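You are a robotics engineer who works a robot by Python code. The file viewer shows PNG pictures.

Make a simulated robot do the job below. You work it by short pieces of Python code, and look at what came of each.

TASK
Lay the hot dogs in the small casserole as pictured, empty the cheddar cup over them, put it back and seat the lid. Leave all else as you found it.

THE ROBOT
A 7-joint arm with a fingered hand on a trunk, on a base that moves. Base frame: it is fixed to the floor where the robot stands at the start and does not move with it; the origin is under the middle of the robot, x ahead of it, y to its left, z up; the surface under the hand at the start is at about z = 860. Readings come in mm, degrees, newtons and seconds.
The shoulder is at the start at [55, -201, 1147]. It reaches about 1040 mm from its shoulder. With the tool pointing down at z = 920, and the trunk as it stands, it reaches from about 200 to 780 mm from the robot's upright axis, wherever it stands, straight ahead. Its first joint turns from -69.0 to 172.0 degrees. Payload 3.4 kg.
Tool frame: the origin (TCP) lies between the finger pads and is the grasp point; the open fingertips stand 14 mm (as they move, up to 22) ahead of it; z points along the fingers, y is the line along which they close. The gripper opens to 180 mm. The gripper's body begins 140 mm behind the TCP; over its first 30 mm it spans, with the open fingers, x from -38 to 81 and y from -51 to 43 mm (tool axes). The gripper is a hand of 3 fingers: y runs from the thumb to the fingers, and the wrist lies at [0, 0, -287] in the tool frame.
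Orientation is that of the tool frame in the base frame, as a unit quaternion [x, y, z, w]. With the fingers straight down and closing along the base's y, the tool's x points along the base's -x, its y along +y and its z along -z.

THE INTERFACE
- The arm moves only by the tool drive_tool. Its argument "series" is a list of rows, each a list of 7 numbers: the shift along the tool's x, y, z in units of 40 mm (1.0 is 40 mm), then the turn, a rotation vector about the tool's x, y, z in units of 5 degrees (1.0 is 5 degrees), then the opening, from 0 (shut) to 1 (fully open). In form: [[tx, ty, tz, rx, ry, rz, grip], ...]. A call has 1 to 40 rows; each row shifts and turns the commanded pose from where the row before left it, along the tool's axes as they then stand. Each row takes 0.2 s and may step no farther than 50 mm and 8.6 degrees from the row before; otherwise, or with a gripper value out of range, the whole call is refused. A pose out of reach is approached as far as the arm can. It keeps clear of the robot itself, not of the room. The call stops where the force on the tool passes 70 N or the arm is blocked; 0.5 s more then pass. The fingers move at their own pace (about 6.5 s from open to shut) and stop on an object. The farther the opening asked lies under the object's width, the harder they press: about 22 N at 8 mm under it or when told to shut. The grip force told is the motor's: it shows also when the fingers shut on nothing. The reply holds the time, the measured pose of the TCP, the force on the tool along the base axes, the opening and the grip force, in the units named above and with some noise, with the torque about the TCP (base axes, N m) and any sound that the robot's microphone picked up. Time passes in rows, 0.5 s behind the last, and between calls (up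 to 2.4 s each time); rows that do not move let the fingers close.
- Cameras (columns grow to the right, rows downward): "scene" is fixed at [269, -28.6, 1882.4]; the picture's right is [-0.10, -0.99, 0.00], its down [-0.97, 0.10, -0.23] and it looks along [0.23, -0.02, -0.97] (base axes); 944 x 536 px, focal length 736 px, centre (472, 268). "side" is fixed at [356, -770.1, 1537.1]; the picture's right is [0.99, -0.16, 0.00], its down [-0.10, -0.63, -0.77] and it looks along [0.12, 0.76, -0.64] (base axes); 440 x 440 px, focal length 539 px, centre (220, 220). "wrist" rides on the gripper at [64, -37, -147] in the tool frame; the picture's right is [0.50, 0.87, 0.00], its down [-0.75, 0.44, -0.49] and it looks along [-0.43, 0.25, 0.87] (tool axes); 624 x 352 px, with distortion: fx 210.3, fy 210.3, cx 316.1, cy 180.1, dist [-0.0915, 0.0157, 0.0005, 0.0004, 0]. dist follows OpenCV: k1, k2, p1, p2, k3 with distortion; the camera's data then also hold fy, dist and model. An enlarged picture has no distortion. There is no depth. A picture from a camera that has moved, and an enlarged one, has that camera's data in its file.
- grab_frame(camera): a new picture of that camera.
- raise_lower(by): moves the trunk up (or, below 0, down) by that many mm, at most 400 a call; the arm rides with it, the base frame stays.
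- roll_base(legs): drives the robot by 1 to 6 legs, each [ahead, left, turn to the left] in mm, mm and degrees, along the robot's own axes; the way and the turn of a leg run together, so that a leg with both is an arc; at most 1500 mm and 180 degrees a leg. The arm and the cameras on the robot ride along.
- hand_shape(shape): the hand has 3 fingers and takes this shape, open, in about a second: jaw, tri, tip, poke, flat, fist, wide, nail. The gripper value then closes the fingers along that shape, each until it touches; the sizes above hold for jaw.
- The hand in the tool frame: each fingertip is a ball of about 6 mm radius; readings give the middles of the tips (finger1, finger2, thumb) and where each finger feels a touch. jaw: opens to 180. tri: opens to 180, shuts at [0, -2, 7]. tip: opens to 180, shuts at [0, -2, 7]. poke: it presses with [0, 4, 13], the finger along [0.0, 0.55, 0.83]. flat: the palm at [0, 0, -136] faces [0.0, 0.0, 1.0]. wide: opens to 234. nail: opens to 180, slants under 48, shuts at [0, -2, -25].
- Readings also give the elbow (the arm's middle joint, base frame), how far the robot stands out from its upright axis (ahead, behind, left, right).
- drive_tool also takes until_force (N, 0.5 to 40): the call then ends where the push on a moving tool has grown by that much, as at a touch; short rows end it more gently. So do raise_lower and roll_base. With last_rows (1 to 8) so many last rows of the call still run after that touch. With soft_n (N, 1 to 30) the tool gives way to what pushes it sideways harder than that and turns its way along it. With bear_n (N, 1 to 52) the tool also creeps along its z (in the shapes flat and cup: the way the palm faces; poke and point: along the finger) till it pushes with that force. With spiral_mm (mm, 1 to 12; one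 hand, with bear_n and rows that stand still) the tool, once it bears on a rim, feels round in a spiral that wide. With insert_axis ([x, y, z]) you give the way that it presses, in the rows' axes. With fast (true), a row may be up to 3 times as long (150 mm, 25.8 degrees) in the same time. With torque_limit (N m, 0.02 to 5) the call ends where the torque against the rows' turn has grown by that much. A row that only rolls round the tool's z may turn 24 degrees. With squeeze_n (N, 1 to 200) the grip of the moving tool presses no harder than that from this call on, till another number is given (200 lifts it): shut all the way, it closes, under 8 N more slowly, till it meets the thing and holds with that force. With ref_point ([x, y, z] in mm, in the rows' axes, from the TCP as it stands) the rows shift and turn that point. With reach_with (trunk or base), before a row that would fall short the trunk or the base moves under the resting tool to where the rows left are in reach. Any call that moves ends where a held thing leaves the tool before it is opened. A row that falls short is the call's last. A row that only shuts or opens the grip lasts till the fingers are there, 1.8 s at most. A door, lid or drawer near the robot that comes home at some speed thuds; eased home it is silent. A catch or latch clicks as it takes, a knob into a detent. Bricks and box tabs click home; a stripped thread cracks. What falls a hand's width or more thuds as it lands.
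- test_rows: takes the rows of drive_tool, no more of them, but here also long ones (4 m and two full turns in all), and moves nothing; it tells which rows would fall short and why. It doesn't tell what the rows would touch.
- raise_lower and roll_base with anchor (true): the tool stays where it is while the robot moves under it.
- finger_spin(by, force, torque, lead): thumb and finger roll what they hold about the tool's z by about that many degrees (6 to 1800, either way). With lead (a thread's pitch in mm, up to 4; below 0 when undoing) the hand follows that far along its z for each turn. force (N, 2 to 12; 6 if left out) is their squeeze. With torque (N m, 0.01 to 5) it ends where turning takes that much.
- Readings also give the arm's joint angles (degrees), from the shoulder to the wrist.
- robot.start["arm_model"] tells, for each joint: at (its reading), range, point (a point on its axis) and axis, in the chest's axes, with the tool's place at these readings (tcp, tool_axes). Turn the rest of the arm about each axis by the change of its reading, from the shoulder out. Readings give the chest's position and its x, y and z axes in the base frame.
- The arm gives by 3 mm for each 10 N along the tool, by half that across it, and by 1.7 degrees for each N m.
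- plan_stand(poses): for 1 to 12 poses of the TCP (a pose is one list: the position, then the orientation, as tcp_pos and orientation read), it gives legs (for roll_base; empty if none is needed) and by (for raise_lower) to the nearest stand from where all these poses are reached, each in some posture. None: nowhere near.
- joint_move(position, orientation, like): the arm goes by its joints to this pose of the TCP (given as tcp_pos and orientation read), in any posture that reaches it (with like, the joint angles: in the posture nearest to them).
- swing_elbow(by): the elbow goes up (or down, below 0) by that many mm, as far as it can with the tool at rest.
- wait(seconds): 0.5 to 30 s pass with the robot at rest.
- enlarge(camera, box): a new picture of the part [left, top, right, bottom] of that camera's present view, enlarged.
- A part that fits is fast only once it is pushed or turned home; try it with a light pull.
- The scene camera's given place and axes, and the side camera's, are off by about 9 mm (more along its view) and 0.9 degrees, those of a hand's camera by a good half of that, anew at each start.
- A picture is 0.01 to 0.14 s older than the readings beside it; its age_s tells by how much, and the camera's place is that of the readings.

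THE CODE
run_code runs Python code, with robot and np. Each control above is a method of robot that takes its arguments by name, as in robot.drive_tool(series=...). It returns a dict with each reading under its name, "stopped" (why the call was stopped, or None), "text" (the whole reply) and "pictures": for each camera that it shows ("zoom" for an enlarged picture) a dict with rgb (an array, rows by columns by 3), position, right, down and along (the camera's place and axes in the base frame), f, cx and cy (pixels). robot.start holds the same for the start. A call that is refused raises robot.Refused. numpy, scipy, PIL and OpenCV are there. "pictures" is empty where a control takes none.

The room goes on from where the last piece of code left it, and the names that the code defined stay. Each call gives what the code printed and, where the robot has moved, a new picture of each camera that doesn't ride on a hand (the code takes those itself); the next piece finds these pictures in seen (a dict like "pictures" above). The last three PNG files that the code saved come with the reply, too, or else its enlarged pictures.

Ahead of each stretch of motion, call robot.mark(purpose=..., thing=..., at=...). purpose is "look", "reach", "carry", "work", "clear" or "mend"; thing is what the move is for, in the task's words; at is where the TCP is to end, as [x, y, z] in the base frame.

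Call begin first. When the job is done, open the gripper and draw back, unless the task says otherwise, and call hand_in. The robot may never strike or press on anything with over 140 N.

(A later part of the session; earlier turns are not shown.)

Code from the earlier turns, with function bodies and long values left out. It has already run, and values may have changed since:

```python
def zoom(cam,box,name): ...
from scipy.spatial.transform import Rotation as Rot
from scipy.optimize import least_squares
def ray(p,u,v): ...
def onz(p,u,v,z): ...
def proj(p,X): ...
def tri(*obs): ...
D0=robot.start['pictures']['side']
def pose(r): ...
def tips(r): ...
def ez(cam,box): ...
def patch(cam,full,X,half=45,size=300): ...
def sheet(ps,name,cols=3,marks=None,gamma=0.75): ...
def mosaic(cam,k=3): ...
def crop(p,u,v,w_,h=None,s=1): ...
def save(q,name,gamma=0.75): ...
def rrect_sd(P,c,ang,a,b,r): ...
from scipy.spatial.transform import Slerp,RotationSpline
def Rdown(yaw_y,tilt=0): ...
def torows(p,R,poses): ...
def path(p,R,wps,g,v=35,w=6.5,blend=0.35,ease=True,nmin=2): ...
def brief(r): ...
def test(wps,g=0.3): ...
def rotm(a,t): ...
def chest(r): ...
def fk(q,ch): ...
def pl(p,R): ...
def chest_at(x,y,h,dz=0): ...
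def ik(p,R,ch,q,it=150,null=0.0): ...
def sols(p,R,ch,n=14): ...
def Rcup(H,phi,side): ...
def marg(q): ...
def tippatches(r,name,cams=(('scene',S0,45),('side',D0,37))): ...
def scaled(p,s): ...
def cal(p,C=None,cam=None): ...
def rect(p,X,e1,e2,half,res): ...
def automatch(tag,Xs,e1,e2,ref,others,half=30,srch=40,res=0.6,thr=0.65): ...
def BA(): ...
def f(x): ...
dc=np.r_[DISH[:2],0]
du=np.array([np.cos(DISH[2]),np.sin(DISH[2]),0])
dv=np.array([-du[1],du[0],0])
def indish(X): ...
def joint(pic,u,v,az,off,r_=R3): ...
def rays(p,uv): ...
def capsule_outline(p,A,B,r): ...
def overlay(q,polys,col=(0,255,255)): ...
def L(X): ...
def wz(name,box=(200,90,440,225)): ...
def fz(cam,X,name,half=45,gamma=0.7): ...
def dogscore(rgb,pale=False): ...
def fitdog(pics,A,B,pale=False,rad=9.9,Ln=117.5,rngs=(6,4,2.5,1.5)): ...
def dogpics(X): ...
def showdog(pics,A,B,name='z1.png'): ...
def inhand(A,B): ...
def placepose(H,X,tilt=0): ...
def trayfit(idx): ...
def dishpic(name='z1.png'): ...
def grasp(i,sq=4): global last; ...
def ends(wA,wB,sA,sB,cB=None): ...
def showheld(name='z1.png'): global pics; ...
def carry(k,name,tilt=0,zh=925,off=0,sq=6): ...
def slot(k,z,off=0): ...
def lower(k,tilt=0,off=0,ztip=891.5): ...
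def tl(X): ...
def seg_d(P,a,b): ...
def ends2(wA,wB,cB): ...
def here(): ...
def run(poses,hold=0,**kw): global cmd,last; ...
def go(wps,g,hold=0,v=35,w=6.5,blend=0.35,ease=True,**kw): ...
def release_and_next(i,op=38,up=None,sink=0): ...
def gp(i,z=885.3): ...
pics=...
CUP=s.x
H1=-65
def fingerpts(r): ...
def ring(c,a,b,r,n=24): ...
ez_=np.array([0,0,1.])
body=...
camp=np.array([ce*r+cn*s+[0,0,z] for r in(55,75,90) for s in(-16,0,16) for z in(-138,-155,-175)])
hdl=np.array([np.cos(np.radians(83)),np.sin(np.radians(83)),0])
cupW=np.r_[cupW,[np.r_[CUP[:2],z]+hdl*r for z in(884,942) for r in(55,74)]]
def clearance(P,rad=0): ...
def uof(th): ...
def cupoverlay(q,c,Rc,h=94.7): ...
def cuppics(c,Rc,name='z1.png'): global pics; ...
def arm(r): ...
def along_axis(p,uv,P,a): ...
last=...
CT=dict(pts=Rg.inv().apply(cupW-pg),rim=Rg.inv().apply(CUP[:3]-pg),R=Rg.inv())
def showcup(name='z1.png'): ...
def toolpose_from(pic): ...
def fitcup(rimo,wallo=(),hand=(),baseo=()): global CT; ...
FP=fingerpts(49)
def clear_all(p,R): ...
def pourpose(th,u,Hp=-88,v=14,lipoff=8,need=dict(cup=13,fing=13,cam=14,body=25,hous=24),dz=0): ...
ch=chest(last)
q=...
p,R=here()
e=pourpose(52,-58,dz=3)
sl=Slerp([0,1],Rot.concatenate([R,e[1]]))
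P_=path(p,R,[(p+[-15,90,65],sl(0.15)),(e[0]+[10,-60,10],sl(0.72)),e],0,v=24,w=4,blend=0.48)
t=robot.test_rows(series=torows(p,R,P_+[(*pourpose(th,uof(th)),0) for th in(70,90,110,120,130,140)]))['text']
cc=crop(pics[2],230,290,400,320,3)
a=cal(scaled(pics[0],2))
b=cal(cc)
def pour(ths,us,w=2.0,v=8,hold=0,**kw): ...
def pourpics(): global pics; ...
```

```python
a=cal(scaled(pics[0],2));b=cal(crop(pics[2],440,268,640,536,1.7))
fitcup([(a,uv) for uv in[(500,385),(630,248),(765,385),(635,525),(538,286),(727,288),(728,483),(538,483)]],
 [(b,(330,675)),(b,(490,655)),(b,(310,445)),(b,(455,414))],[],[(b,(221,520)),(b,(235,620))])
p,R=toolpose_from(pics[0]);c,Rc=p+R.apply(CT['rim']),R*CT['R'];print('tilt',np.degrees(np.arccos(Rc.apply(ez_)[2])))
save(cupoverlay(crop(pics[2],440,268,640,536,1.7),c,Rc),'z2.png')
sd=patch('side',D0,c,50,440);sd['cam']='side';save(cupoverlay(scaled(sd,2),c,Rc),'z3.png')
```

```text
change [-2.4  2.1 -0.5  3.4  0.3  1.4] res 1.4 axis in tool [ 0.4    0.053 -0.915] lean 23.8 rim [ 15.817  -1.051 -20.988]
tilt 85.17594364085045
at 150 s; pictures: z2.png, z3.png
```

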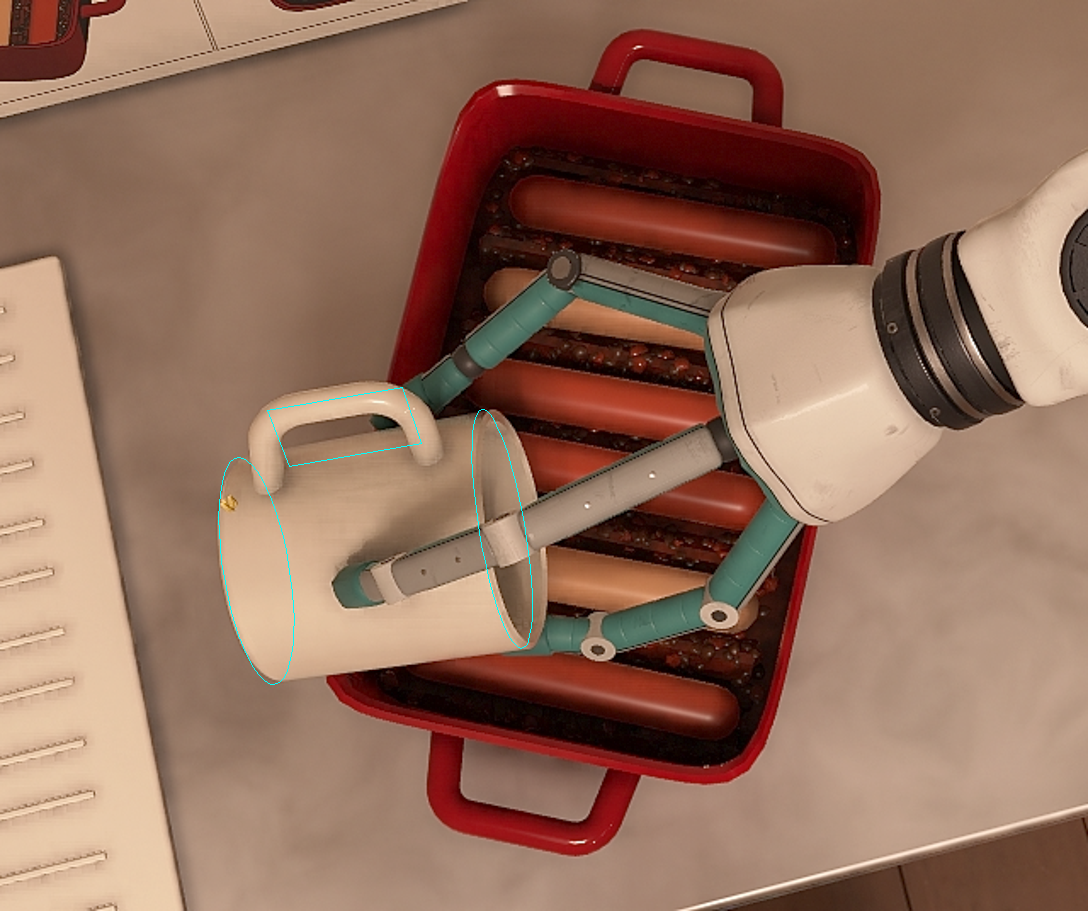

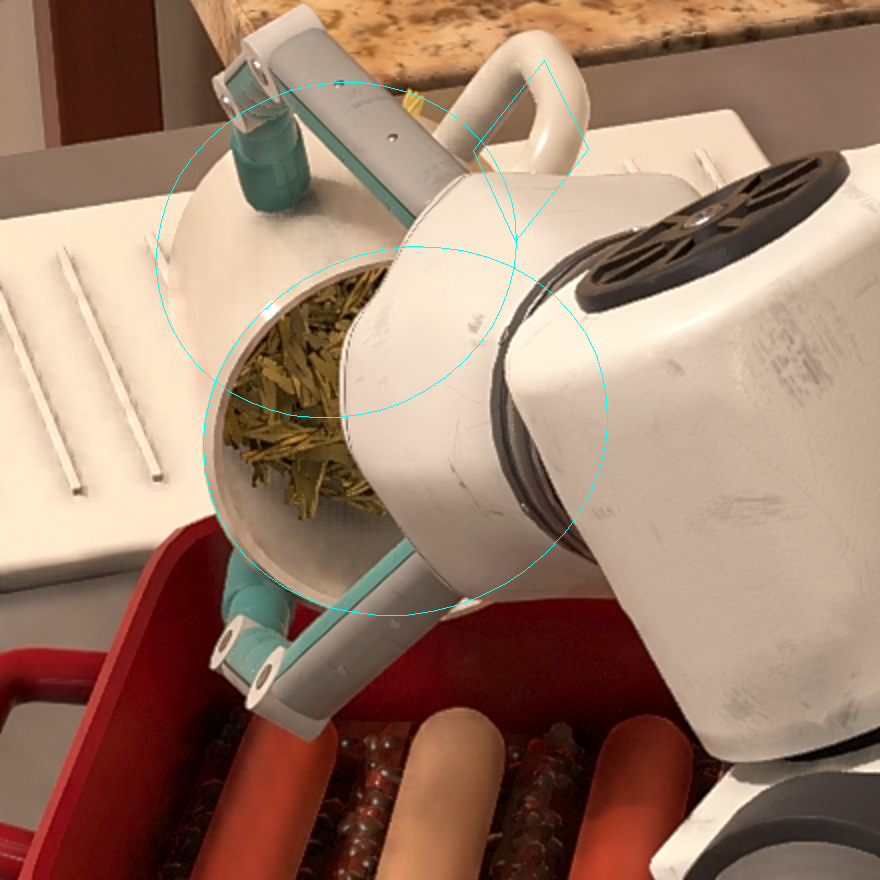

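```python
def fitcup(rimo,wallo=(),hand=(),baseo=()):
    global CT
    p,R=toolpose_from(pics[0]);c0=p+R.apply(CT['rim']);R0=R*CT['R']
    def cd(q,uv,c,Rc,rad):
        a,b,n=Rc.as_matrix().T;P=proj(q,ring(c,a,b,rad,180));i=np.linalg.norm(P-uv,axis=1).argmin();t=P[(i+1)%180]-P[i-1];t/=np.linalg.norm(t);e=np.array(uv)-P[i]
        return (e[0]*t[1]-e[1]*t[0])*((c-q['position'])@q['along'])/q['f']
    def f(x):
        c=c0+x[:3];Rc=Rot.from_rotvec(np.radians(x[3:]))*R0;n=Rc.apply(ez_)
        r=[cd(q,uv,c-n,Rc,42.5) for q,uv in rimo]+[0.5*cd(q,uv,c-n*89,Rc,41) for q,uv in baseo]
        for q,uv in wallo:
            o,d=ray(q,*uv);m=np.cross(n,d);r.append(abs((c-o)@m)/np.linalg.norm(m)-42.1)
        for q,uv in hand:
            o,d=ray(q,*uv);e=c+Rc.apply(hdl*66.4+[0,0,-18.7])-o;r+=list(0.5*(e-d*(e@d)))
        return np.r_[r,x*0.02]
    s=least_squares(f,np.zeros(6),diff_step=None);c=c0+s.x[:3];Rc=Rot.from_rotvec(np.radians(s.x[3:]))*R0
    CT=dict(pts=R.inv().apply(c+Rc.apply(cupW-CUP[:3])-p),rim=R.inv().apply(c-p),R=R.inv()*Rc)
    ax=CT['R'].apply(ez_);print('change',s.x.round(1),'res',np.abs(s.fun).max().round(2),'axis in tool',ax,'lean',np.degrees(np.arccos(-ax[2])).round(1),'rim',CT['rim'],'tilt',np.degrees(np.arccos(Rc.apply(ez_)[2])).round(1));return c,Rc
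s2=cal(scaled(sd,2))
c,Rc=fitcup([(a,uv) for uv in[(500,385),(630,248),(765,385),(635,525),(538,286),(727,288),(728,483),(538,483)]]+[(s2,uv) for uv in[(203,440),(262,310),(380,251),(250,565),(320,607),(450,614)]]+[(b,uv) for uv in[(473,470),(494,590),(528,465),(546,590),(492,408),(528,650)]],
 [(b,(330,675)),(b,(490,655)),(b,(310,445)),(b,(455,414)),(s2,(175,330))],[(a,(463,505)),(b,(397,400))],[(b,(221,520)),(b,(235,620)),(s2,(195,190))])
save(cupoverlay(scaled(sd,2),c,Rc),'z3.png')
ch=chest(last);q=np.array(last['joint angles'])
for th,u in zip((85,92,100,110,120,130,140,150),(-55,-50,-40,-10,30,40,40,40)):
    p,R=pourpose(th,u);q,ok,el=ik(p,R,ch,q,60);print(th,p.round(),ok,q.round(),el.round(),'lip z',round((p+R.apply(CT['rim']))[2]-40*np.sin(np.radians(th))),{k:round(v) for k,v in clear_all(p,R).items()})
```

```text
change [ 0.2 -3.5  1.2 -3.6 -4.7 -0.7] res 2.09 axis in tool [ 0.341  0.084 -0.936] lean 20.6 rim [ 16.465  -0.719 -24.571] tilt 81.4
85 [444. 100. 999.] True [ 82.  74. -88. 118. -33.  48.  23.] [ 280. -446. 1114.] lip z 954 {'cup': 14, 'fing': 26, 'cam': 40, 'body': 76, 'hous': 141}
92 [449.  93. 996.] True [ 75.  76. -87. 117. -23.  47.  10.] [ 268. -452. 1102.] lip z 947 {'cup': 13, 'fing': 22, 'cam': 18, 'body': 55, 'hous': 105}
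100 [ 458.   83. 1013.] True [ 70.  76. -84. 116. -13.  49.  -2.] [ 261. -454. 1095.] lip z 961 {'cup': 27, 'fing': 33, 'cam': 14, 'body': 52, 'hous': 84}
110 [ 487.   65. 1038.] True [ 66.  74. -82. 111.  -2.  55. -12.] [ 267. -449. 1083.] lip z 984 {'cup': 50, 'fing': 43, 'cam': 15, 'body': 53, 'hous': 60}
120 [ 526.   43. 1060.] True [ 64.  70. -80. 103.   7.  64. -18.] [ 283. -436. 1066.] lip z 1005 {'cup': 71, 'fing': 52, 'cam': 14, 'body': 52, 'hous': 33}
130 [ 536.   31. 1100.] True [ 62.  69. -77. 102.  15.  68. -23.] [ 289. -430. 1056.] lip z 1045 {'cup': 112, 'fing': 76, 'cam': 28, 'body': 65, 'hous': 25}
140 [ 536.   22. 1143.] True [ 60.  67. -74. 104.  23.  70. -27.] [ 291. -426. 1048.] lip z 1091 {'cup': 158, 'fing': 98, 'cam': 47, 'body': 59, 'hous': 24}
150 [ 536.   13. 1184.] True [ 58.  65. -71. 106.  31.  72. -32.] [ 298. -418. 1038.] lip z 1135 {'cup': 202, 'fing': 114, 'cam': 72, 'body': 57, 'hous': 24}
at 150 s; pictures: z3.png
```

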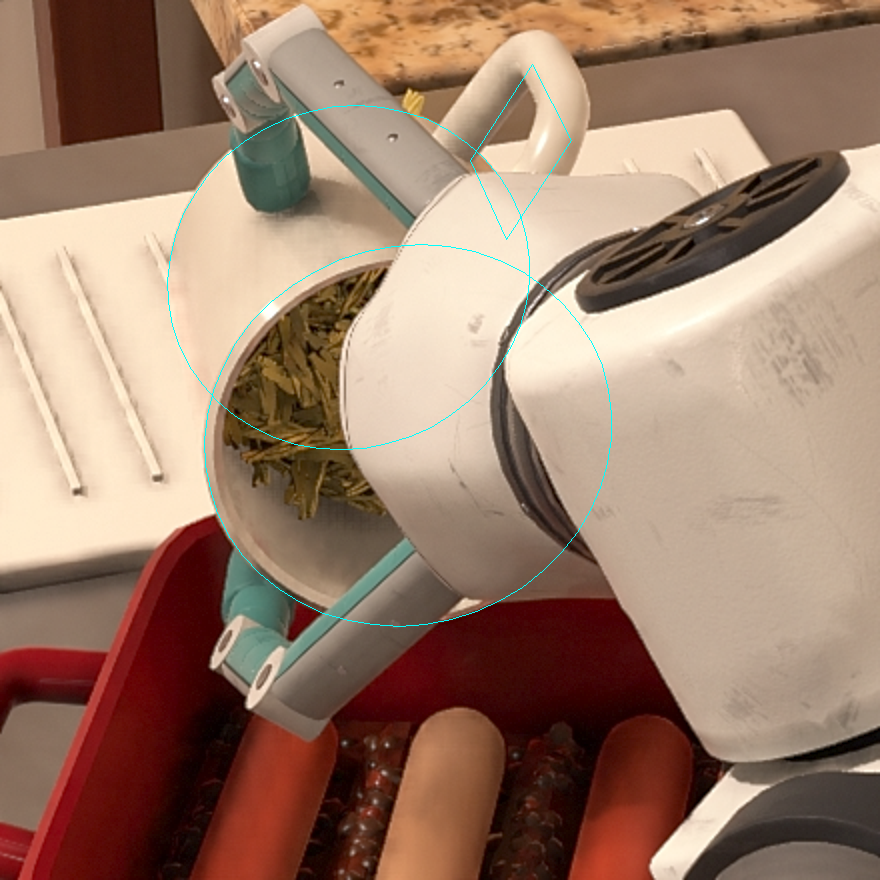

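```python
pour([89,96],[-54,-50],w=1.6,lipoff=16);pourpics()
```

```text
{'stopped': None, 'clock': 154.2, 'tcp_pos': [448.0, 90.3, 1005.3], 'orientation': [-0.514, 0.577, 0.558, 0.302], 'contact_force': [0.1, -0.2, -3.5], 'wrist_torque': [-0.1, 0.02, 0.0], 'width': 81.2, 'gripper_force': 18.0, 'shape': 'jaw', 'fingertips': [[45.5, 22.4, 7.1], [-34.7, 18.7, 7.2], [0.5, -49.0, 7.3]], 'touch': [[43.1, 20.4, 6.0], [-32.5, 16.2, 7.1], [-0.1, -46.8, 6.7]], 'joint angles': [74.9, 74.6, -88.2, 116.2, -16.7, 48.8, 10.3], 'elbow': [271.6, -449.7, 1097.0], "joints allow a turn about the tool's z of": [170.0, -220.0], 'robot x, y, heading': [-4.0, 74.0, 9.9], 'chest position': [37.7, 75.4, 1148.4]}
cap [ 501.075 -207.635  961.353]
at 154 s; pictures: scene, side, z1.png, z2.png
```

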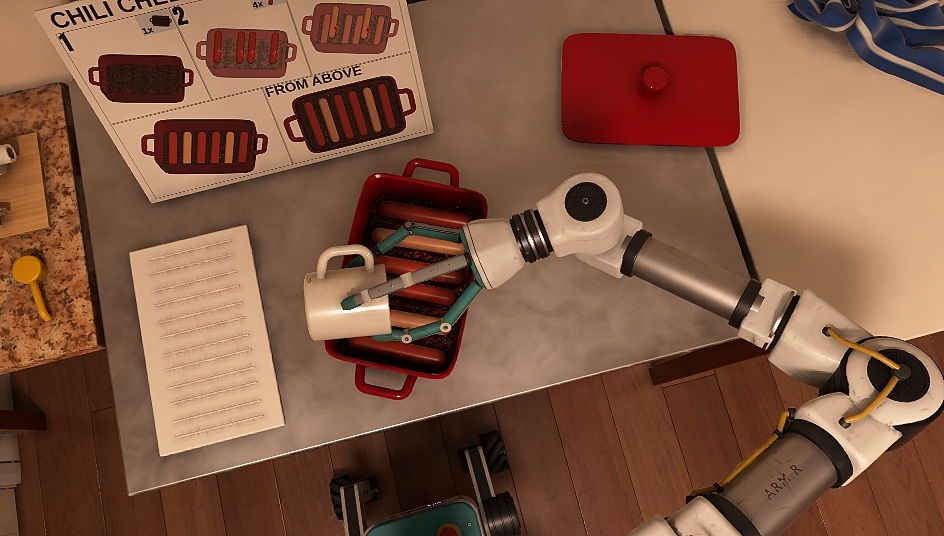

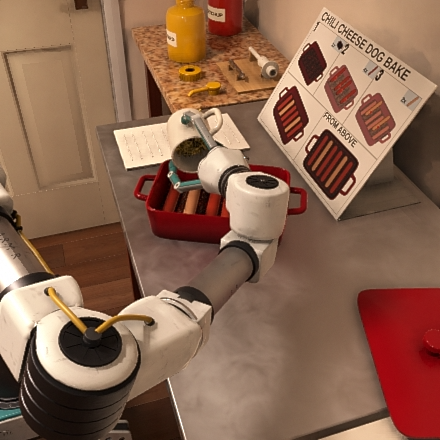

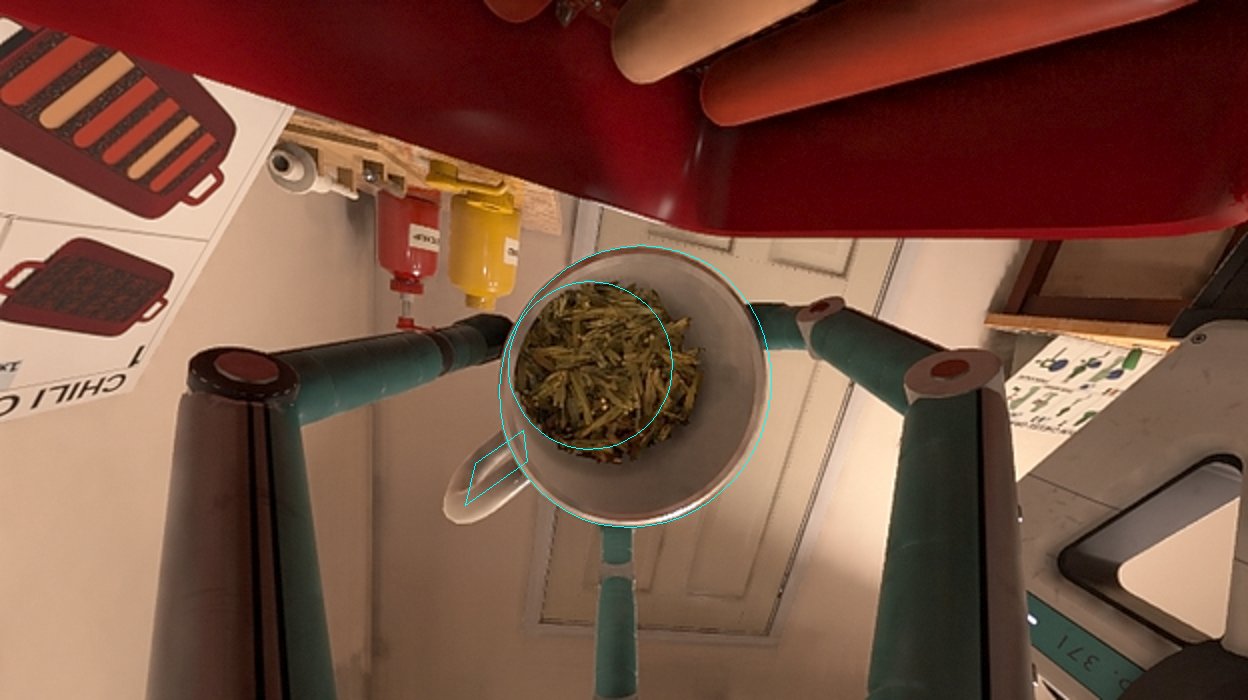

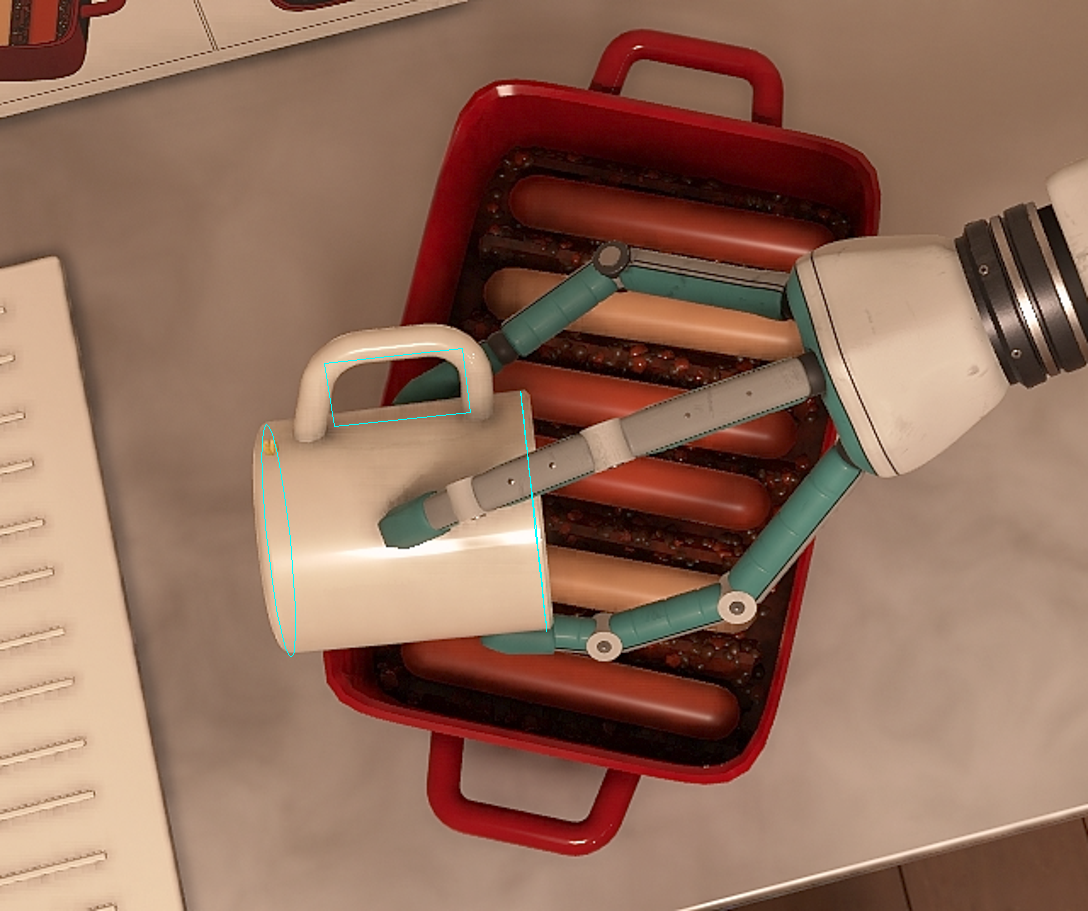

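```python
pour([102,108],[-44,-36],w=1.4,lipoff=16);pourpics()
p,R=pose(last);sd=patch('side',D0,p-[0,0,50],80,440);sd['cam']='side';save(scaled(sd,2),'z3.png')
```

```text
{'stopped': None, 'clock': 157.1, 'tcp_pos': [463.6, 74.6, 1039.0], 'orientation': [-0.478, 0.517, 0.618, 0.35], 'contact_force': [0.2, -0.2, -3.2], 'wrist_torque': [-0.11, 0.01, 0.01], 'width': 81.1, 'gripper_force': 18.4, 'shape': 'jaw', 'fingertips': [[45.5, 22.4, 7.1], [-34.7, 18.7, 7.2], [0.5, -49.0, 7.3]], 'touch': [[42.9, 19.7, 6.3], [-31.9, 15.2, 6.4], [0.2, -45.1, 7.1]], 'joint angles': [68.5, 74.8, -84.3, 114.3, -3.2, 53.6, -3.3], 'elbow': [264.2, -450.4, 1084.7], "joints allow a turn about the tool's z of": [190.0, -220.0], 'robot x, y, heading': [-4.0, 74.0, 9.9], 'chest position': [37.8, 75.3, 1148.4]}
cap [ 492.408 -213.313  940.043]
at 158 s; pictures: scene, side, z1.png, z2.png, z3.png
```

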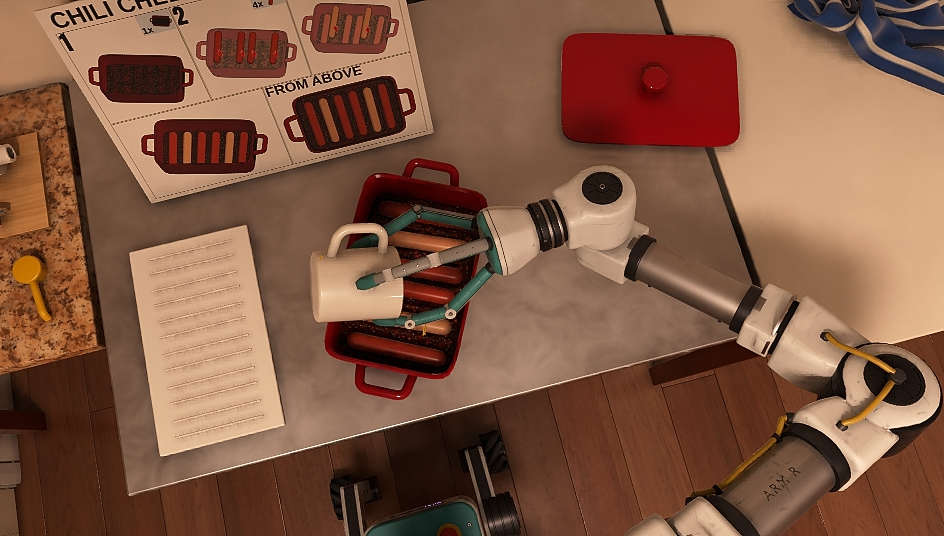

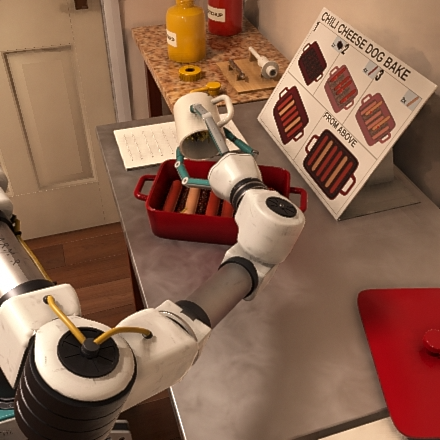

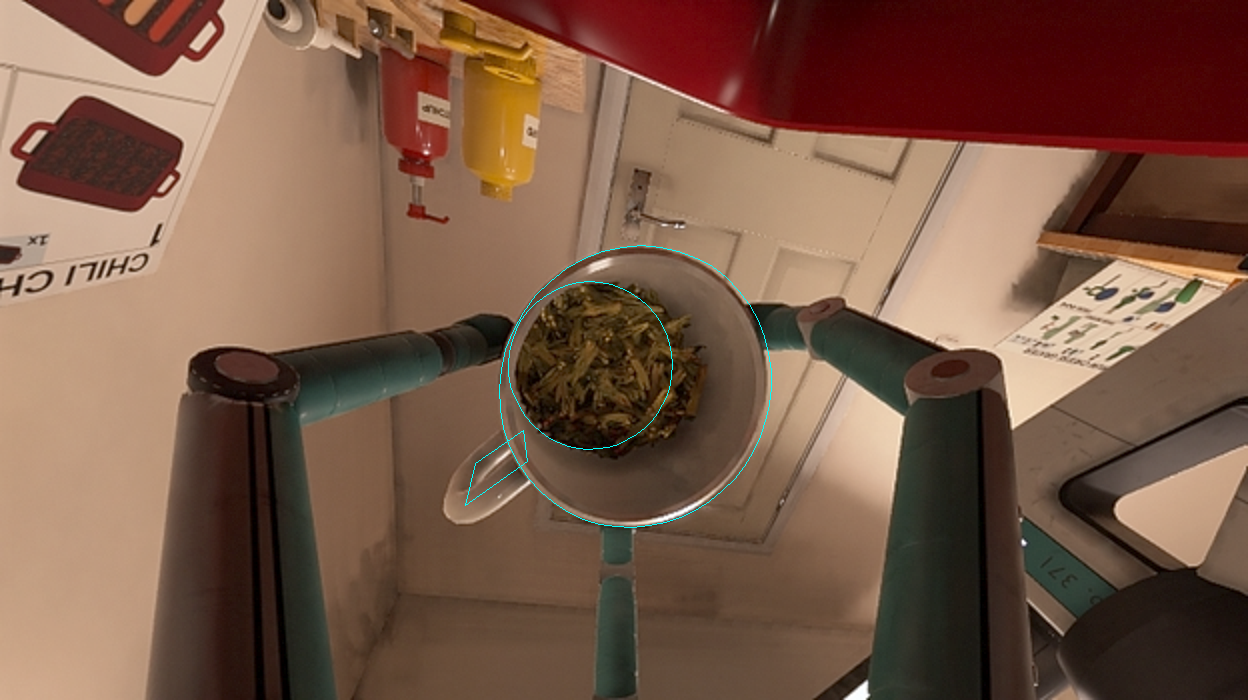

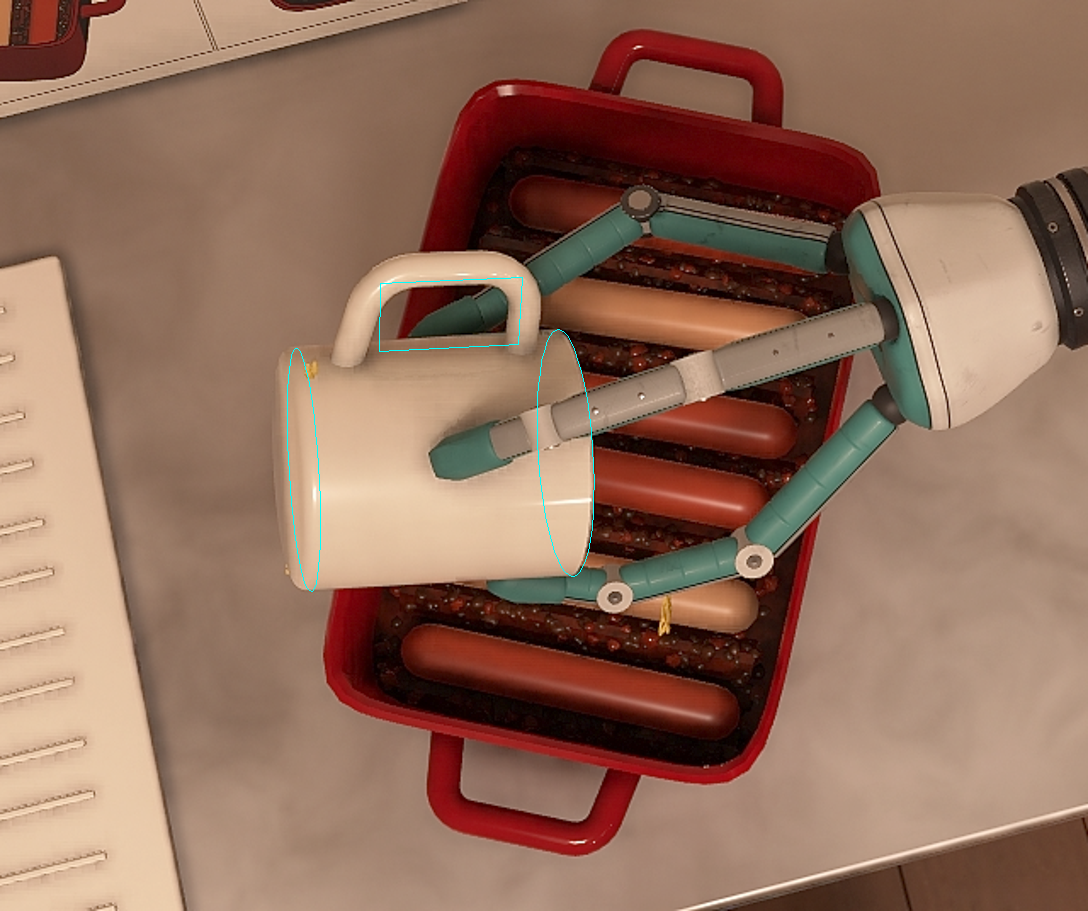

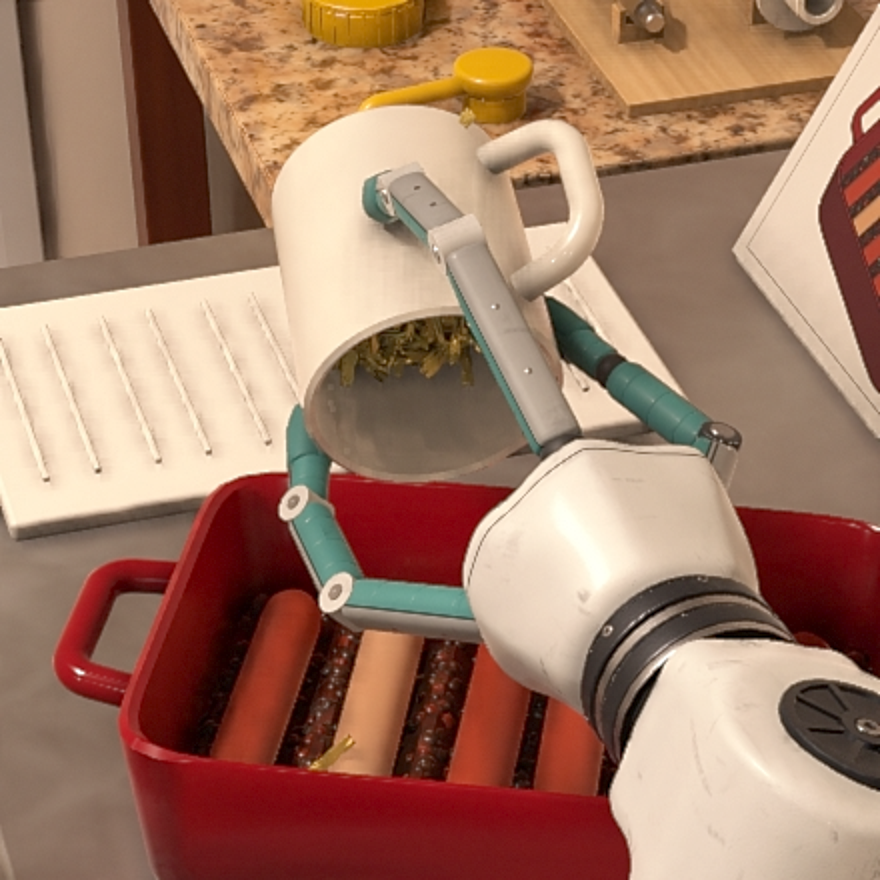

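```python
def pour(ths,us,w=2.0,sp=8,hold=0,**kw):
    e=[pourpose(t,u,**kw) for t,u in zip(ths,us)]
    robot.mark(purpose='work',thing='cheddar cup',at=L(e[-1][0]))
    go(e,0,v=sp,w=w,hold=hold,blend=0.45)
    pts,axs=arm(last);print('cap',pts[5]-105*axs[5])
    pourpics();p,R=pose(last);sd=patch('side',D0,p-[0,0,80],100,440);sd['cam']='side';save(scaled(sd,2),'z3.png')
pour([111,115],[-34,-28],w=1.2,lipoff=16,v=26)
```

```text
{'stopped': None, 'clock': 160.5, 'tcp_pos': [473.2, 78.1, 1056.8], 'orientation': [-0.455, 0.479, 0.649, 0.378], 'contact_force': [0.6, 0.1, -3.9], 'wrist_torque': [-0.09, -0.01, 0.02], 'width': 81.2, 'gripper_force': 18.1, 'shape': 'jaw', 'fingertips': [[45.5, 22.4, 7.1], [-34.7, 18.7, 7.2], [0.5, -49.0, 7.3]], 'touch': [[43.6, 20.1, 6.1], [-32.1, 15.7, 7.9], [0.2, -46.6, 6.6]], 'joint angles': [65.5, 72.4, -82.2, 113.0, 3.3, 55.5, -9.4], 'elbow': [275.7, -443.9, 1074.2], "joints allow a turn about the tool's z of": [190.0, -220.0], 'robot x, y, heading': [-3.9, 74.0, 9.9], 'chest position': [37.8, 75.3, 1148.4]}
cap [ 492.097 -198.453  927.653]
at 161 s; pictures: scene, side, z1.png, z2.png, z3.png
```

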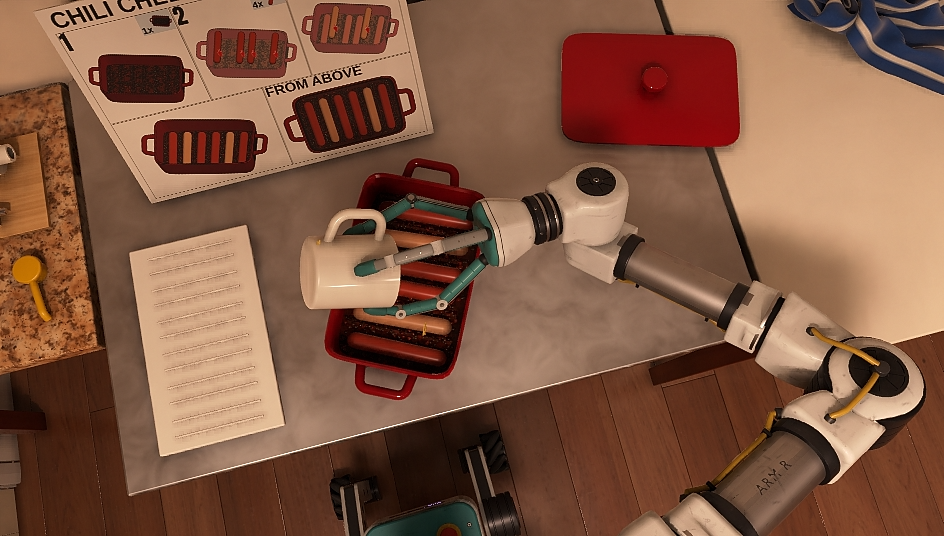

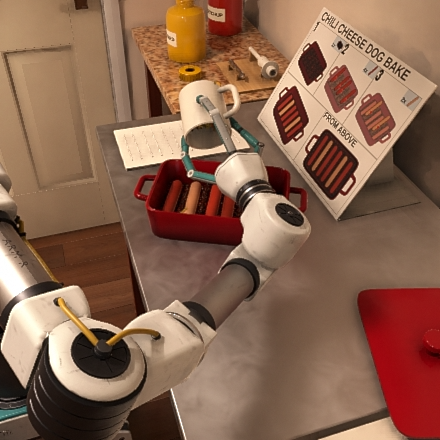

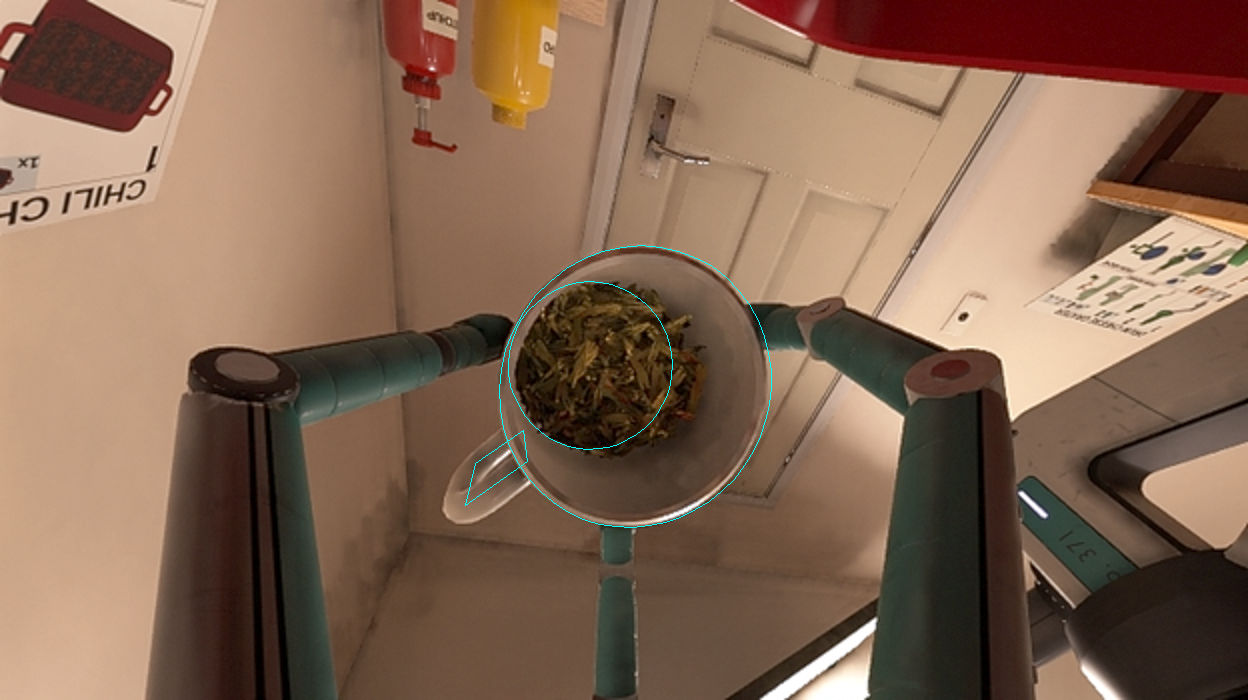

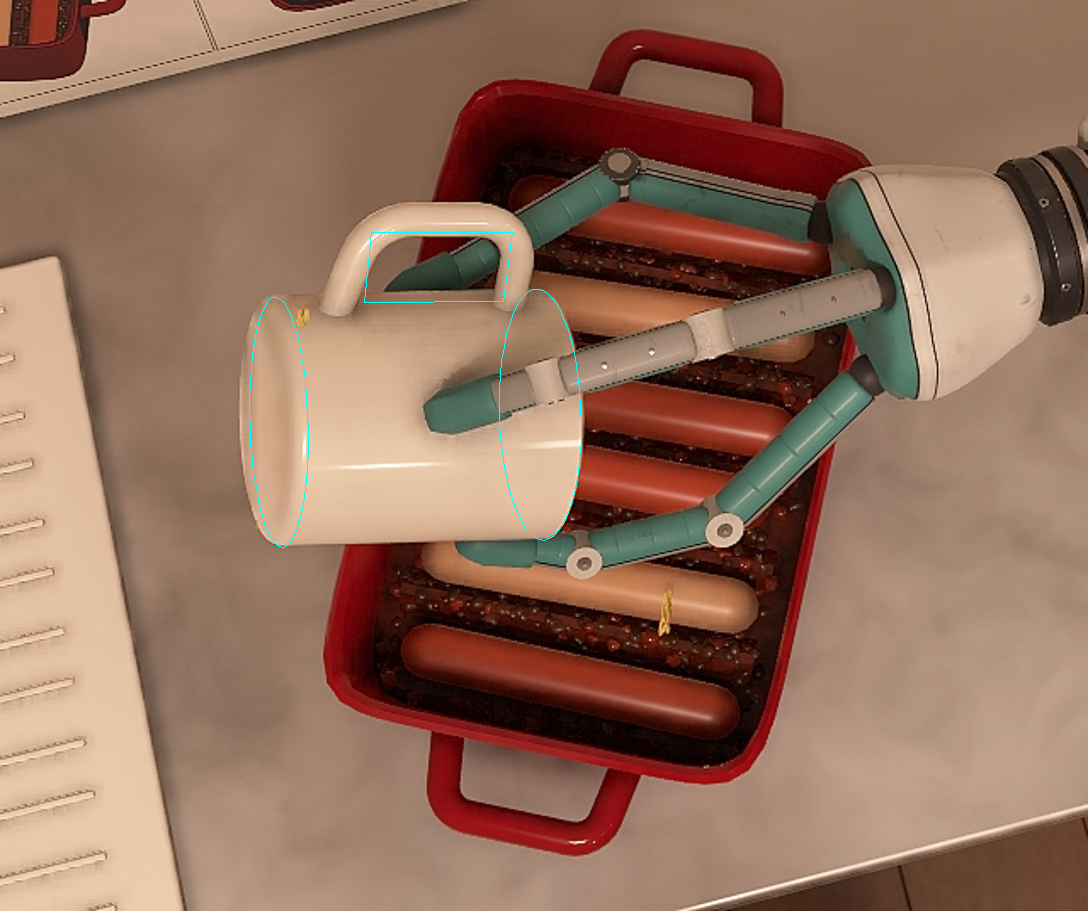

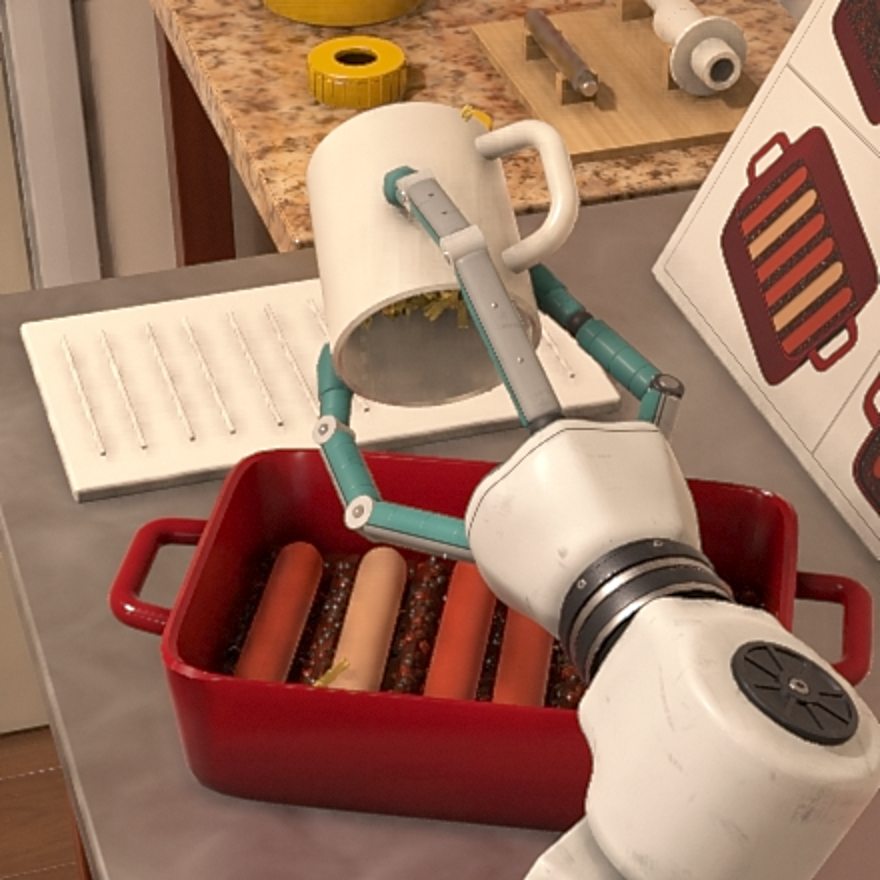

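```python
def shake(th0,th1,u0,u1,n,d,v=30,lipoff=16):
    hp=np.array([np.cos(np.radians(-88)),np.sin(np.radians(-88)),0]);P=[]
    for i in range(2*n+1):
        s=(i+1)/(2*n+1);p,R=pourpose(th0+(th1-th0)*s,u0+(u1-u0)*s,v=v,lipoff=lipoff,dz=3)
        P.append((p+(hp*d/2*(1 if i%2==0 else -1) if i<2*n else 0),R,0))
    print({k:round(min(clear_all(a,b)[k] for a,b,_ in P)) for k in('cup','fing','cam','body','hous')})
    robot.mark(purpose='work',thing='cheddar cup',at=L(P[-1][0]))
    run(P)
    pourpics();p,R=pose(last);sd=patch('side',D0,p-[0,0,80],100,440);sd['cam']='side';save(scaled(sd,2),'z3.png')
shake(115,119,-28,-26,3,22)
```

```text
{'cup': 71, 'fing': 61, 'cam': 14, 'body': 54, 'hous': 40}
{'stopped': None, 'clock': 162.6, 'tcp_pos': [477.0, 76.2, 1069.1], 'orientation': [-0.44, 0.457, 0.665, 0.395], 'contact_force': [0.1, 0.2, -3.2], 'wrist_torque': [-0.07, -0.02, -0.02], 'width': 81.1, 'gripper_force': 18.4, 'shape': 'jaw', 'fingertips': [[45.5, 22.4, 7.1], [-34.7, 18.7, 7.2], [0.5, -49.0, 7.3]], 'touch': [[43.7, 20.2, 6.1], [-32.3, 15.7, 6.5], [0.1, -46.0, 7.1]], 'joint angles': [64.4, 71.7, -81.8, 113.0, 7.3, 56.7, -13.1], 'elbow': [278.8, -440.4, 1069.6], "joints allow a turn about the tool's z of": [200.0, -220.0], 'robot x, y, heading': [-4.0, 74.0, 9.9], 'chest position': [38.2, 75.6, 1150.0]}
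at 163 s; pictures: scene, side, z1.png, z2.png, z3.png
```

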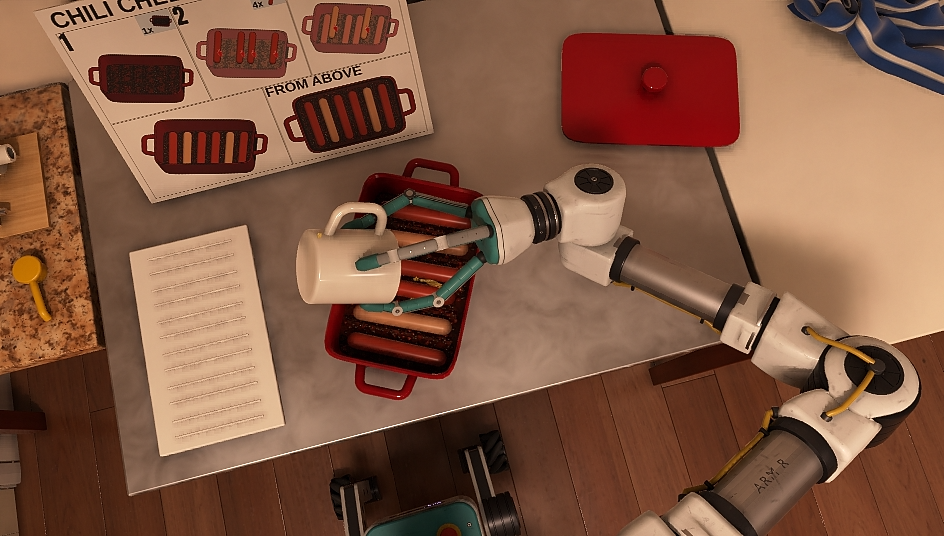

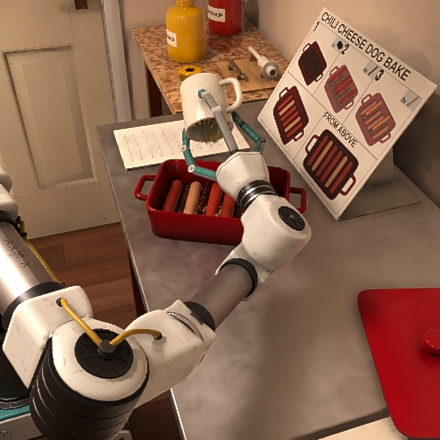

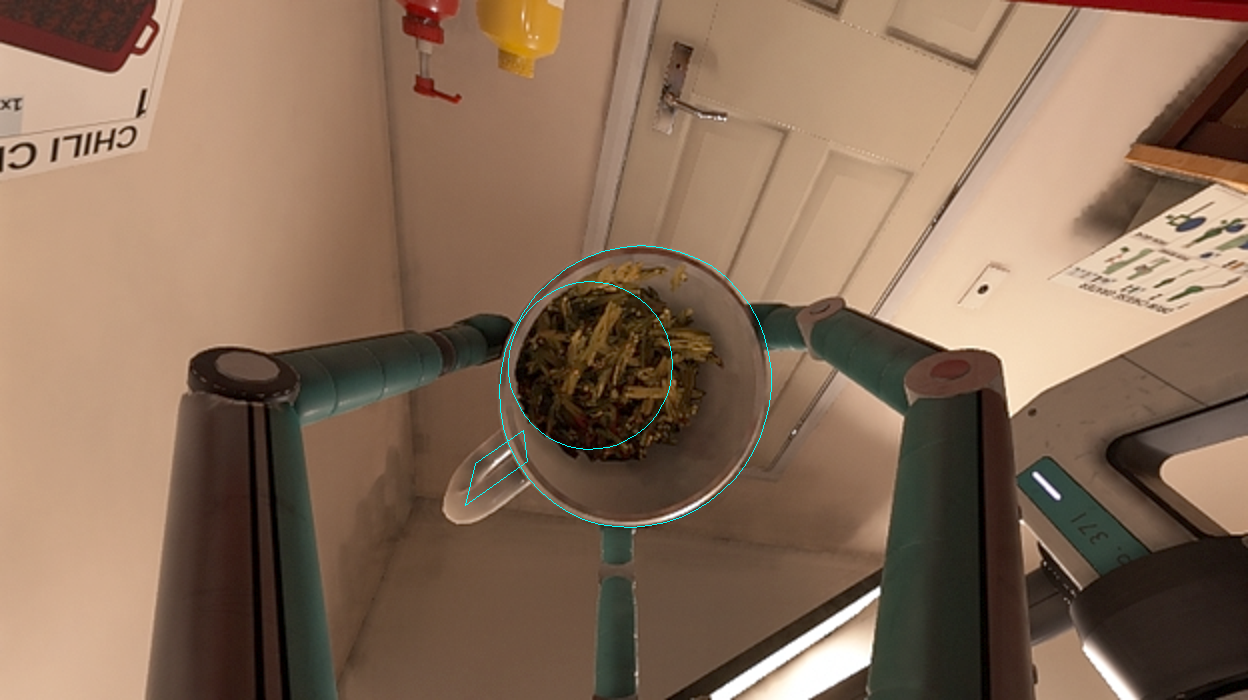

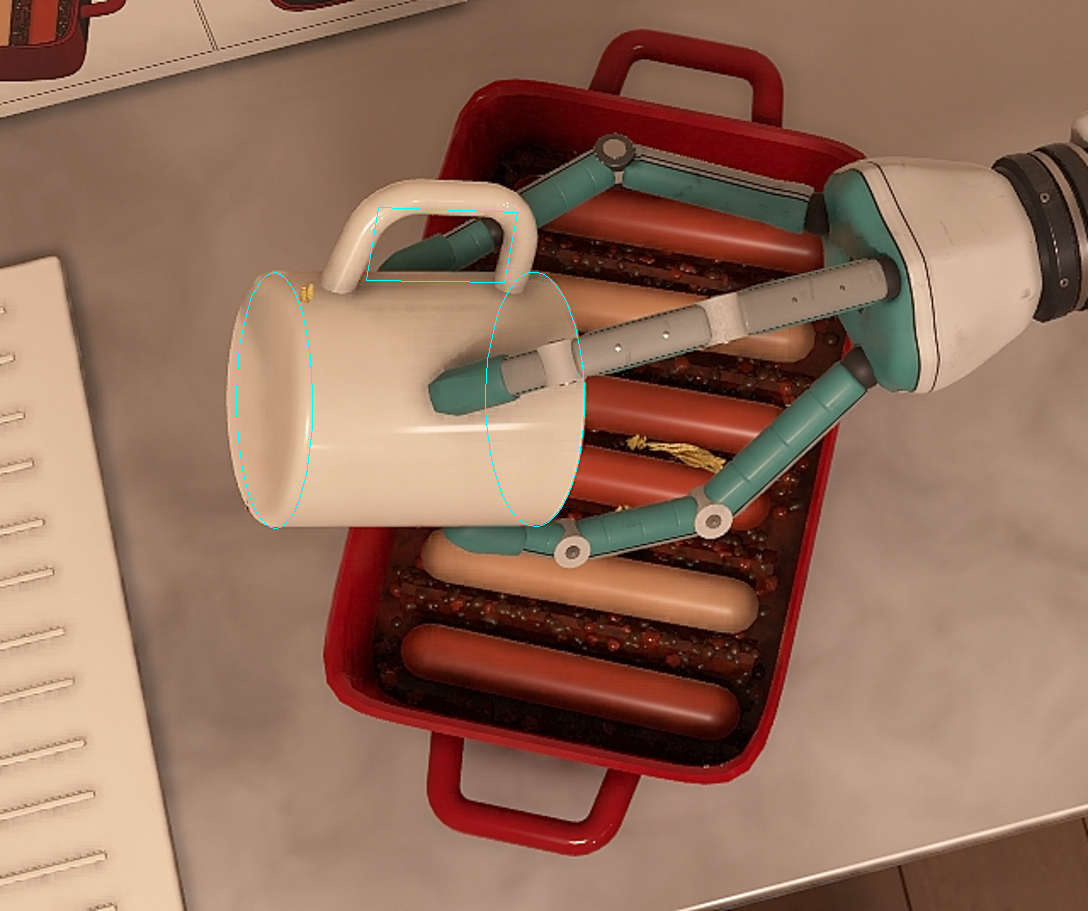

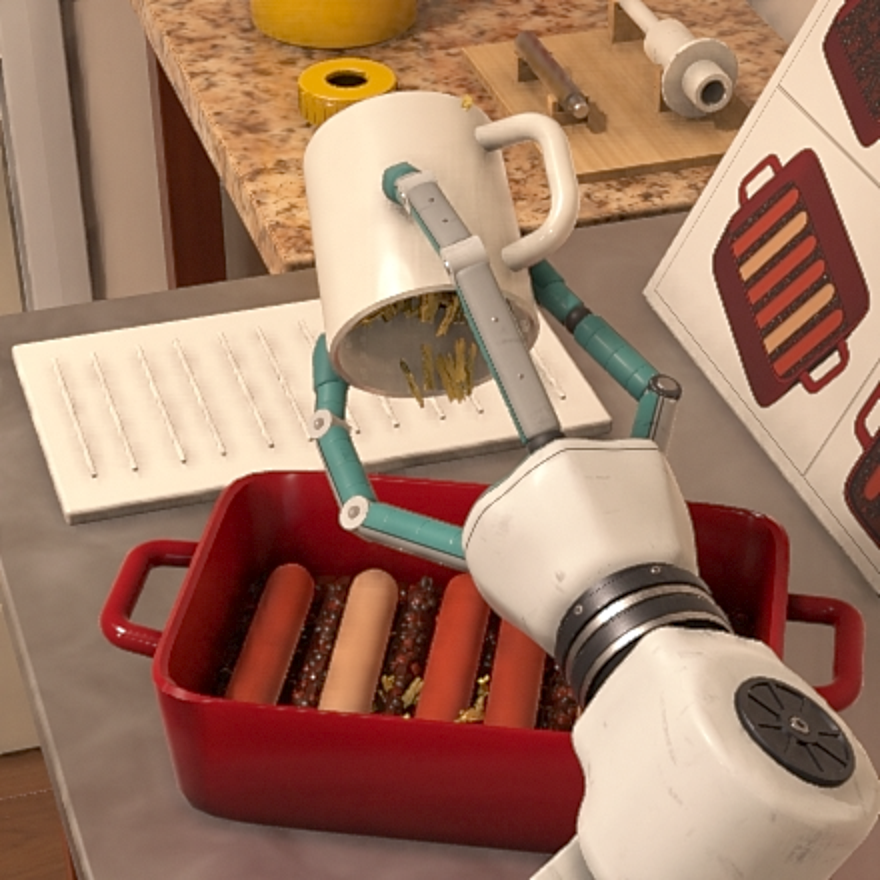

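```python
shake(119,126,-28,-48,4,22)
```

```text
{'cup': 82, 'fing': 67, 'cam': 16, 'body': 55, 'hous': 28}
{'stopped': None, 'clock': 165.7, 'tcp_pos': [455.1, 75.7, 1089.5], 'orientation': [-0.413, 0.416, 0.692, 0.421], 'contact_force': [0.6, 0.1, -2.6], 'wrist_torque': [-0.08, 0.03, 0.02], 'width': 80.3, 'gripper_force': 17.9, 'shape': 'jaw', 'fingertips': [[42.8, 24.4, 7.0], [-34.7, 18.7, 7.2], [0.1, -48.8, 5.7]], 'touch': [[41.6, 22.9, 5.5], [-31.9, 17.2, 6.7], [-0.4, -45.7, 7.3]], 'joint angles': [61.2, 72.5, -81.0, 117.9, 13.9, 57.0, -21.2], 'elbow': [267.0, -444.2, 1062.9], "joints allow a turn about the tool's z of": [200.0, -220.0], 'robot x, y, heading': [-3.9, 74.0, 9.9], 'chest position': [38.2, 75.8, 1148.2]}
at 168 s; pictures: scene, side, z1.png, z2.png, z3.png
```

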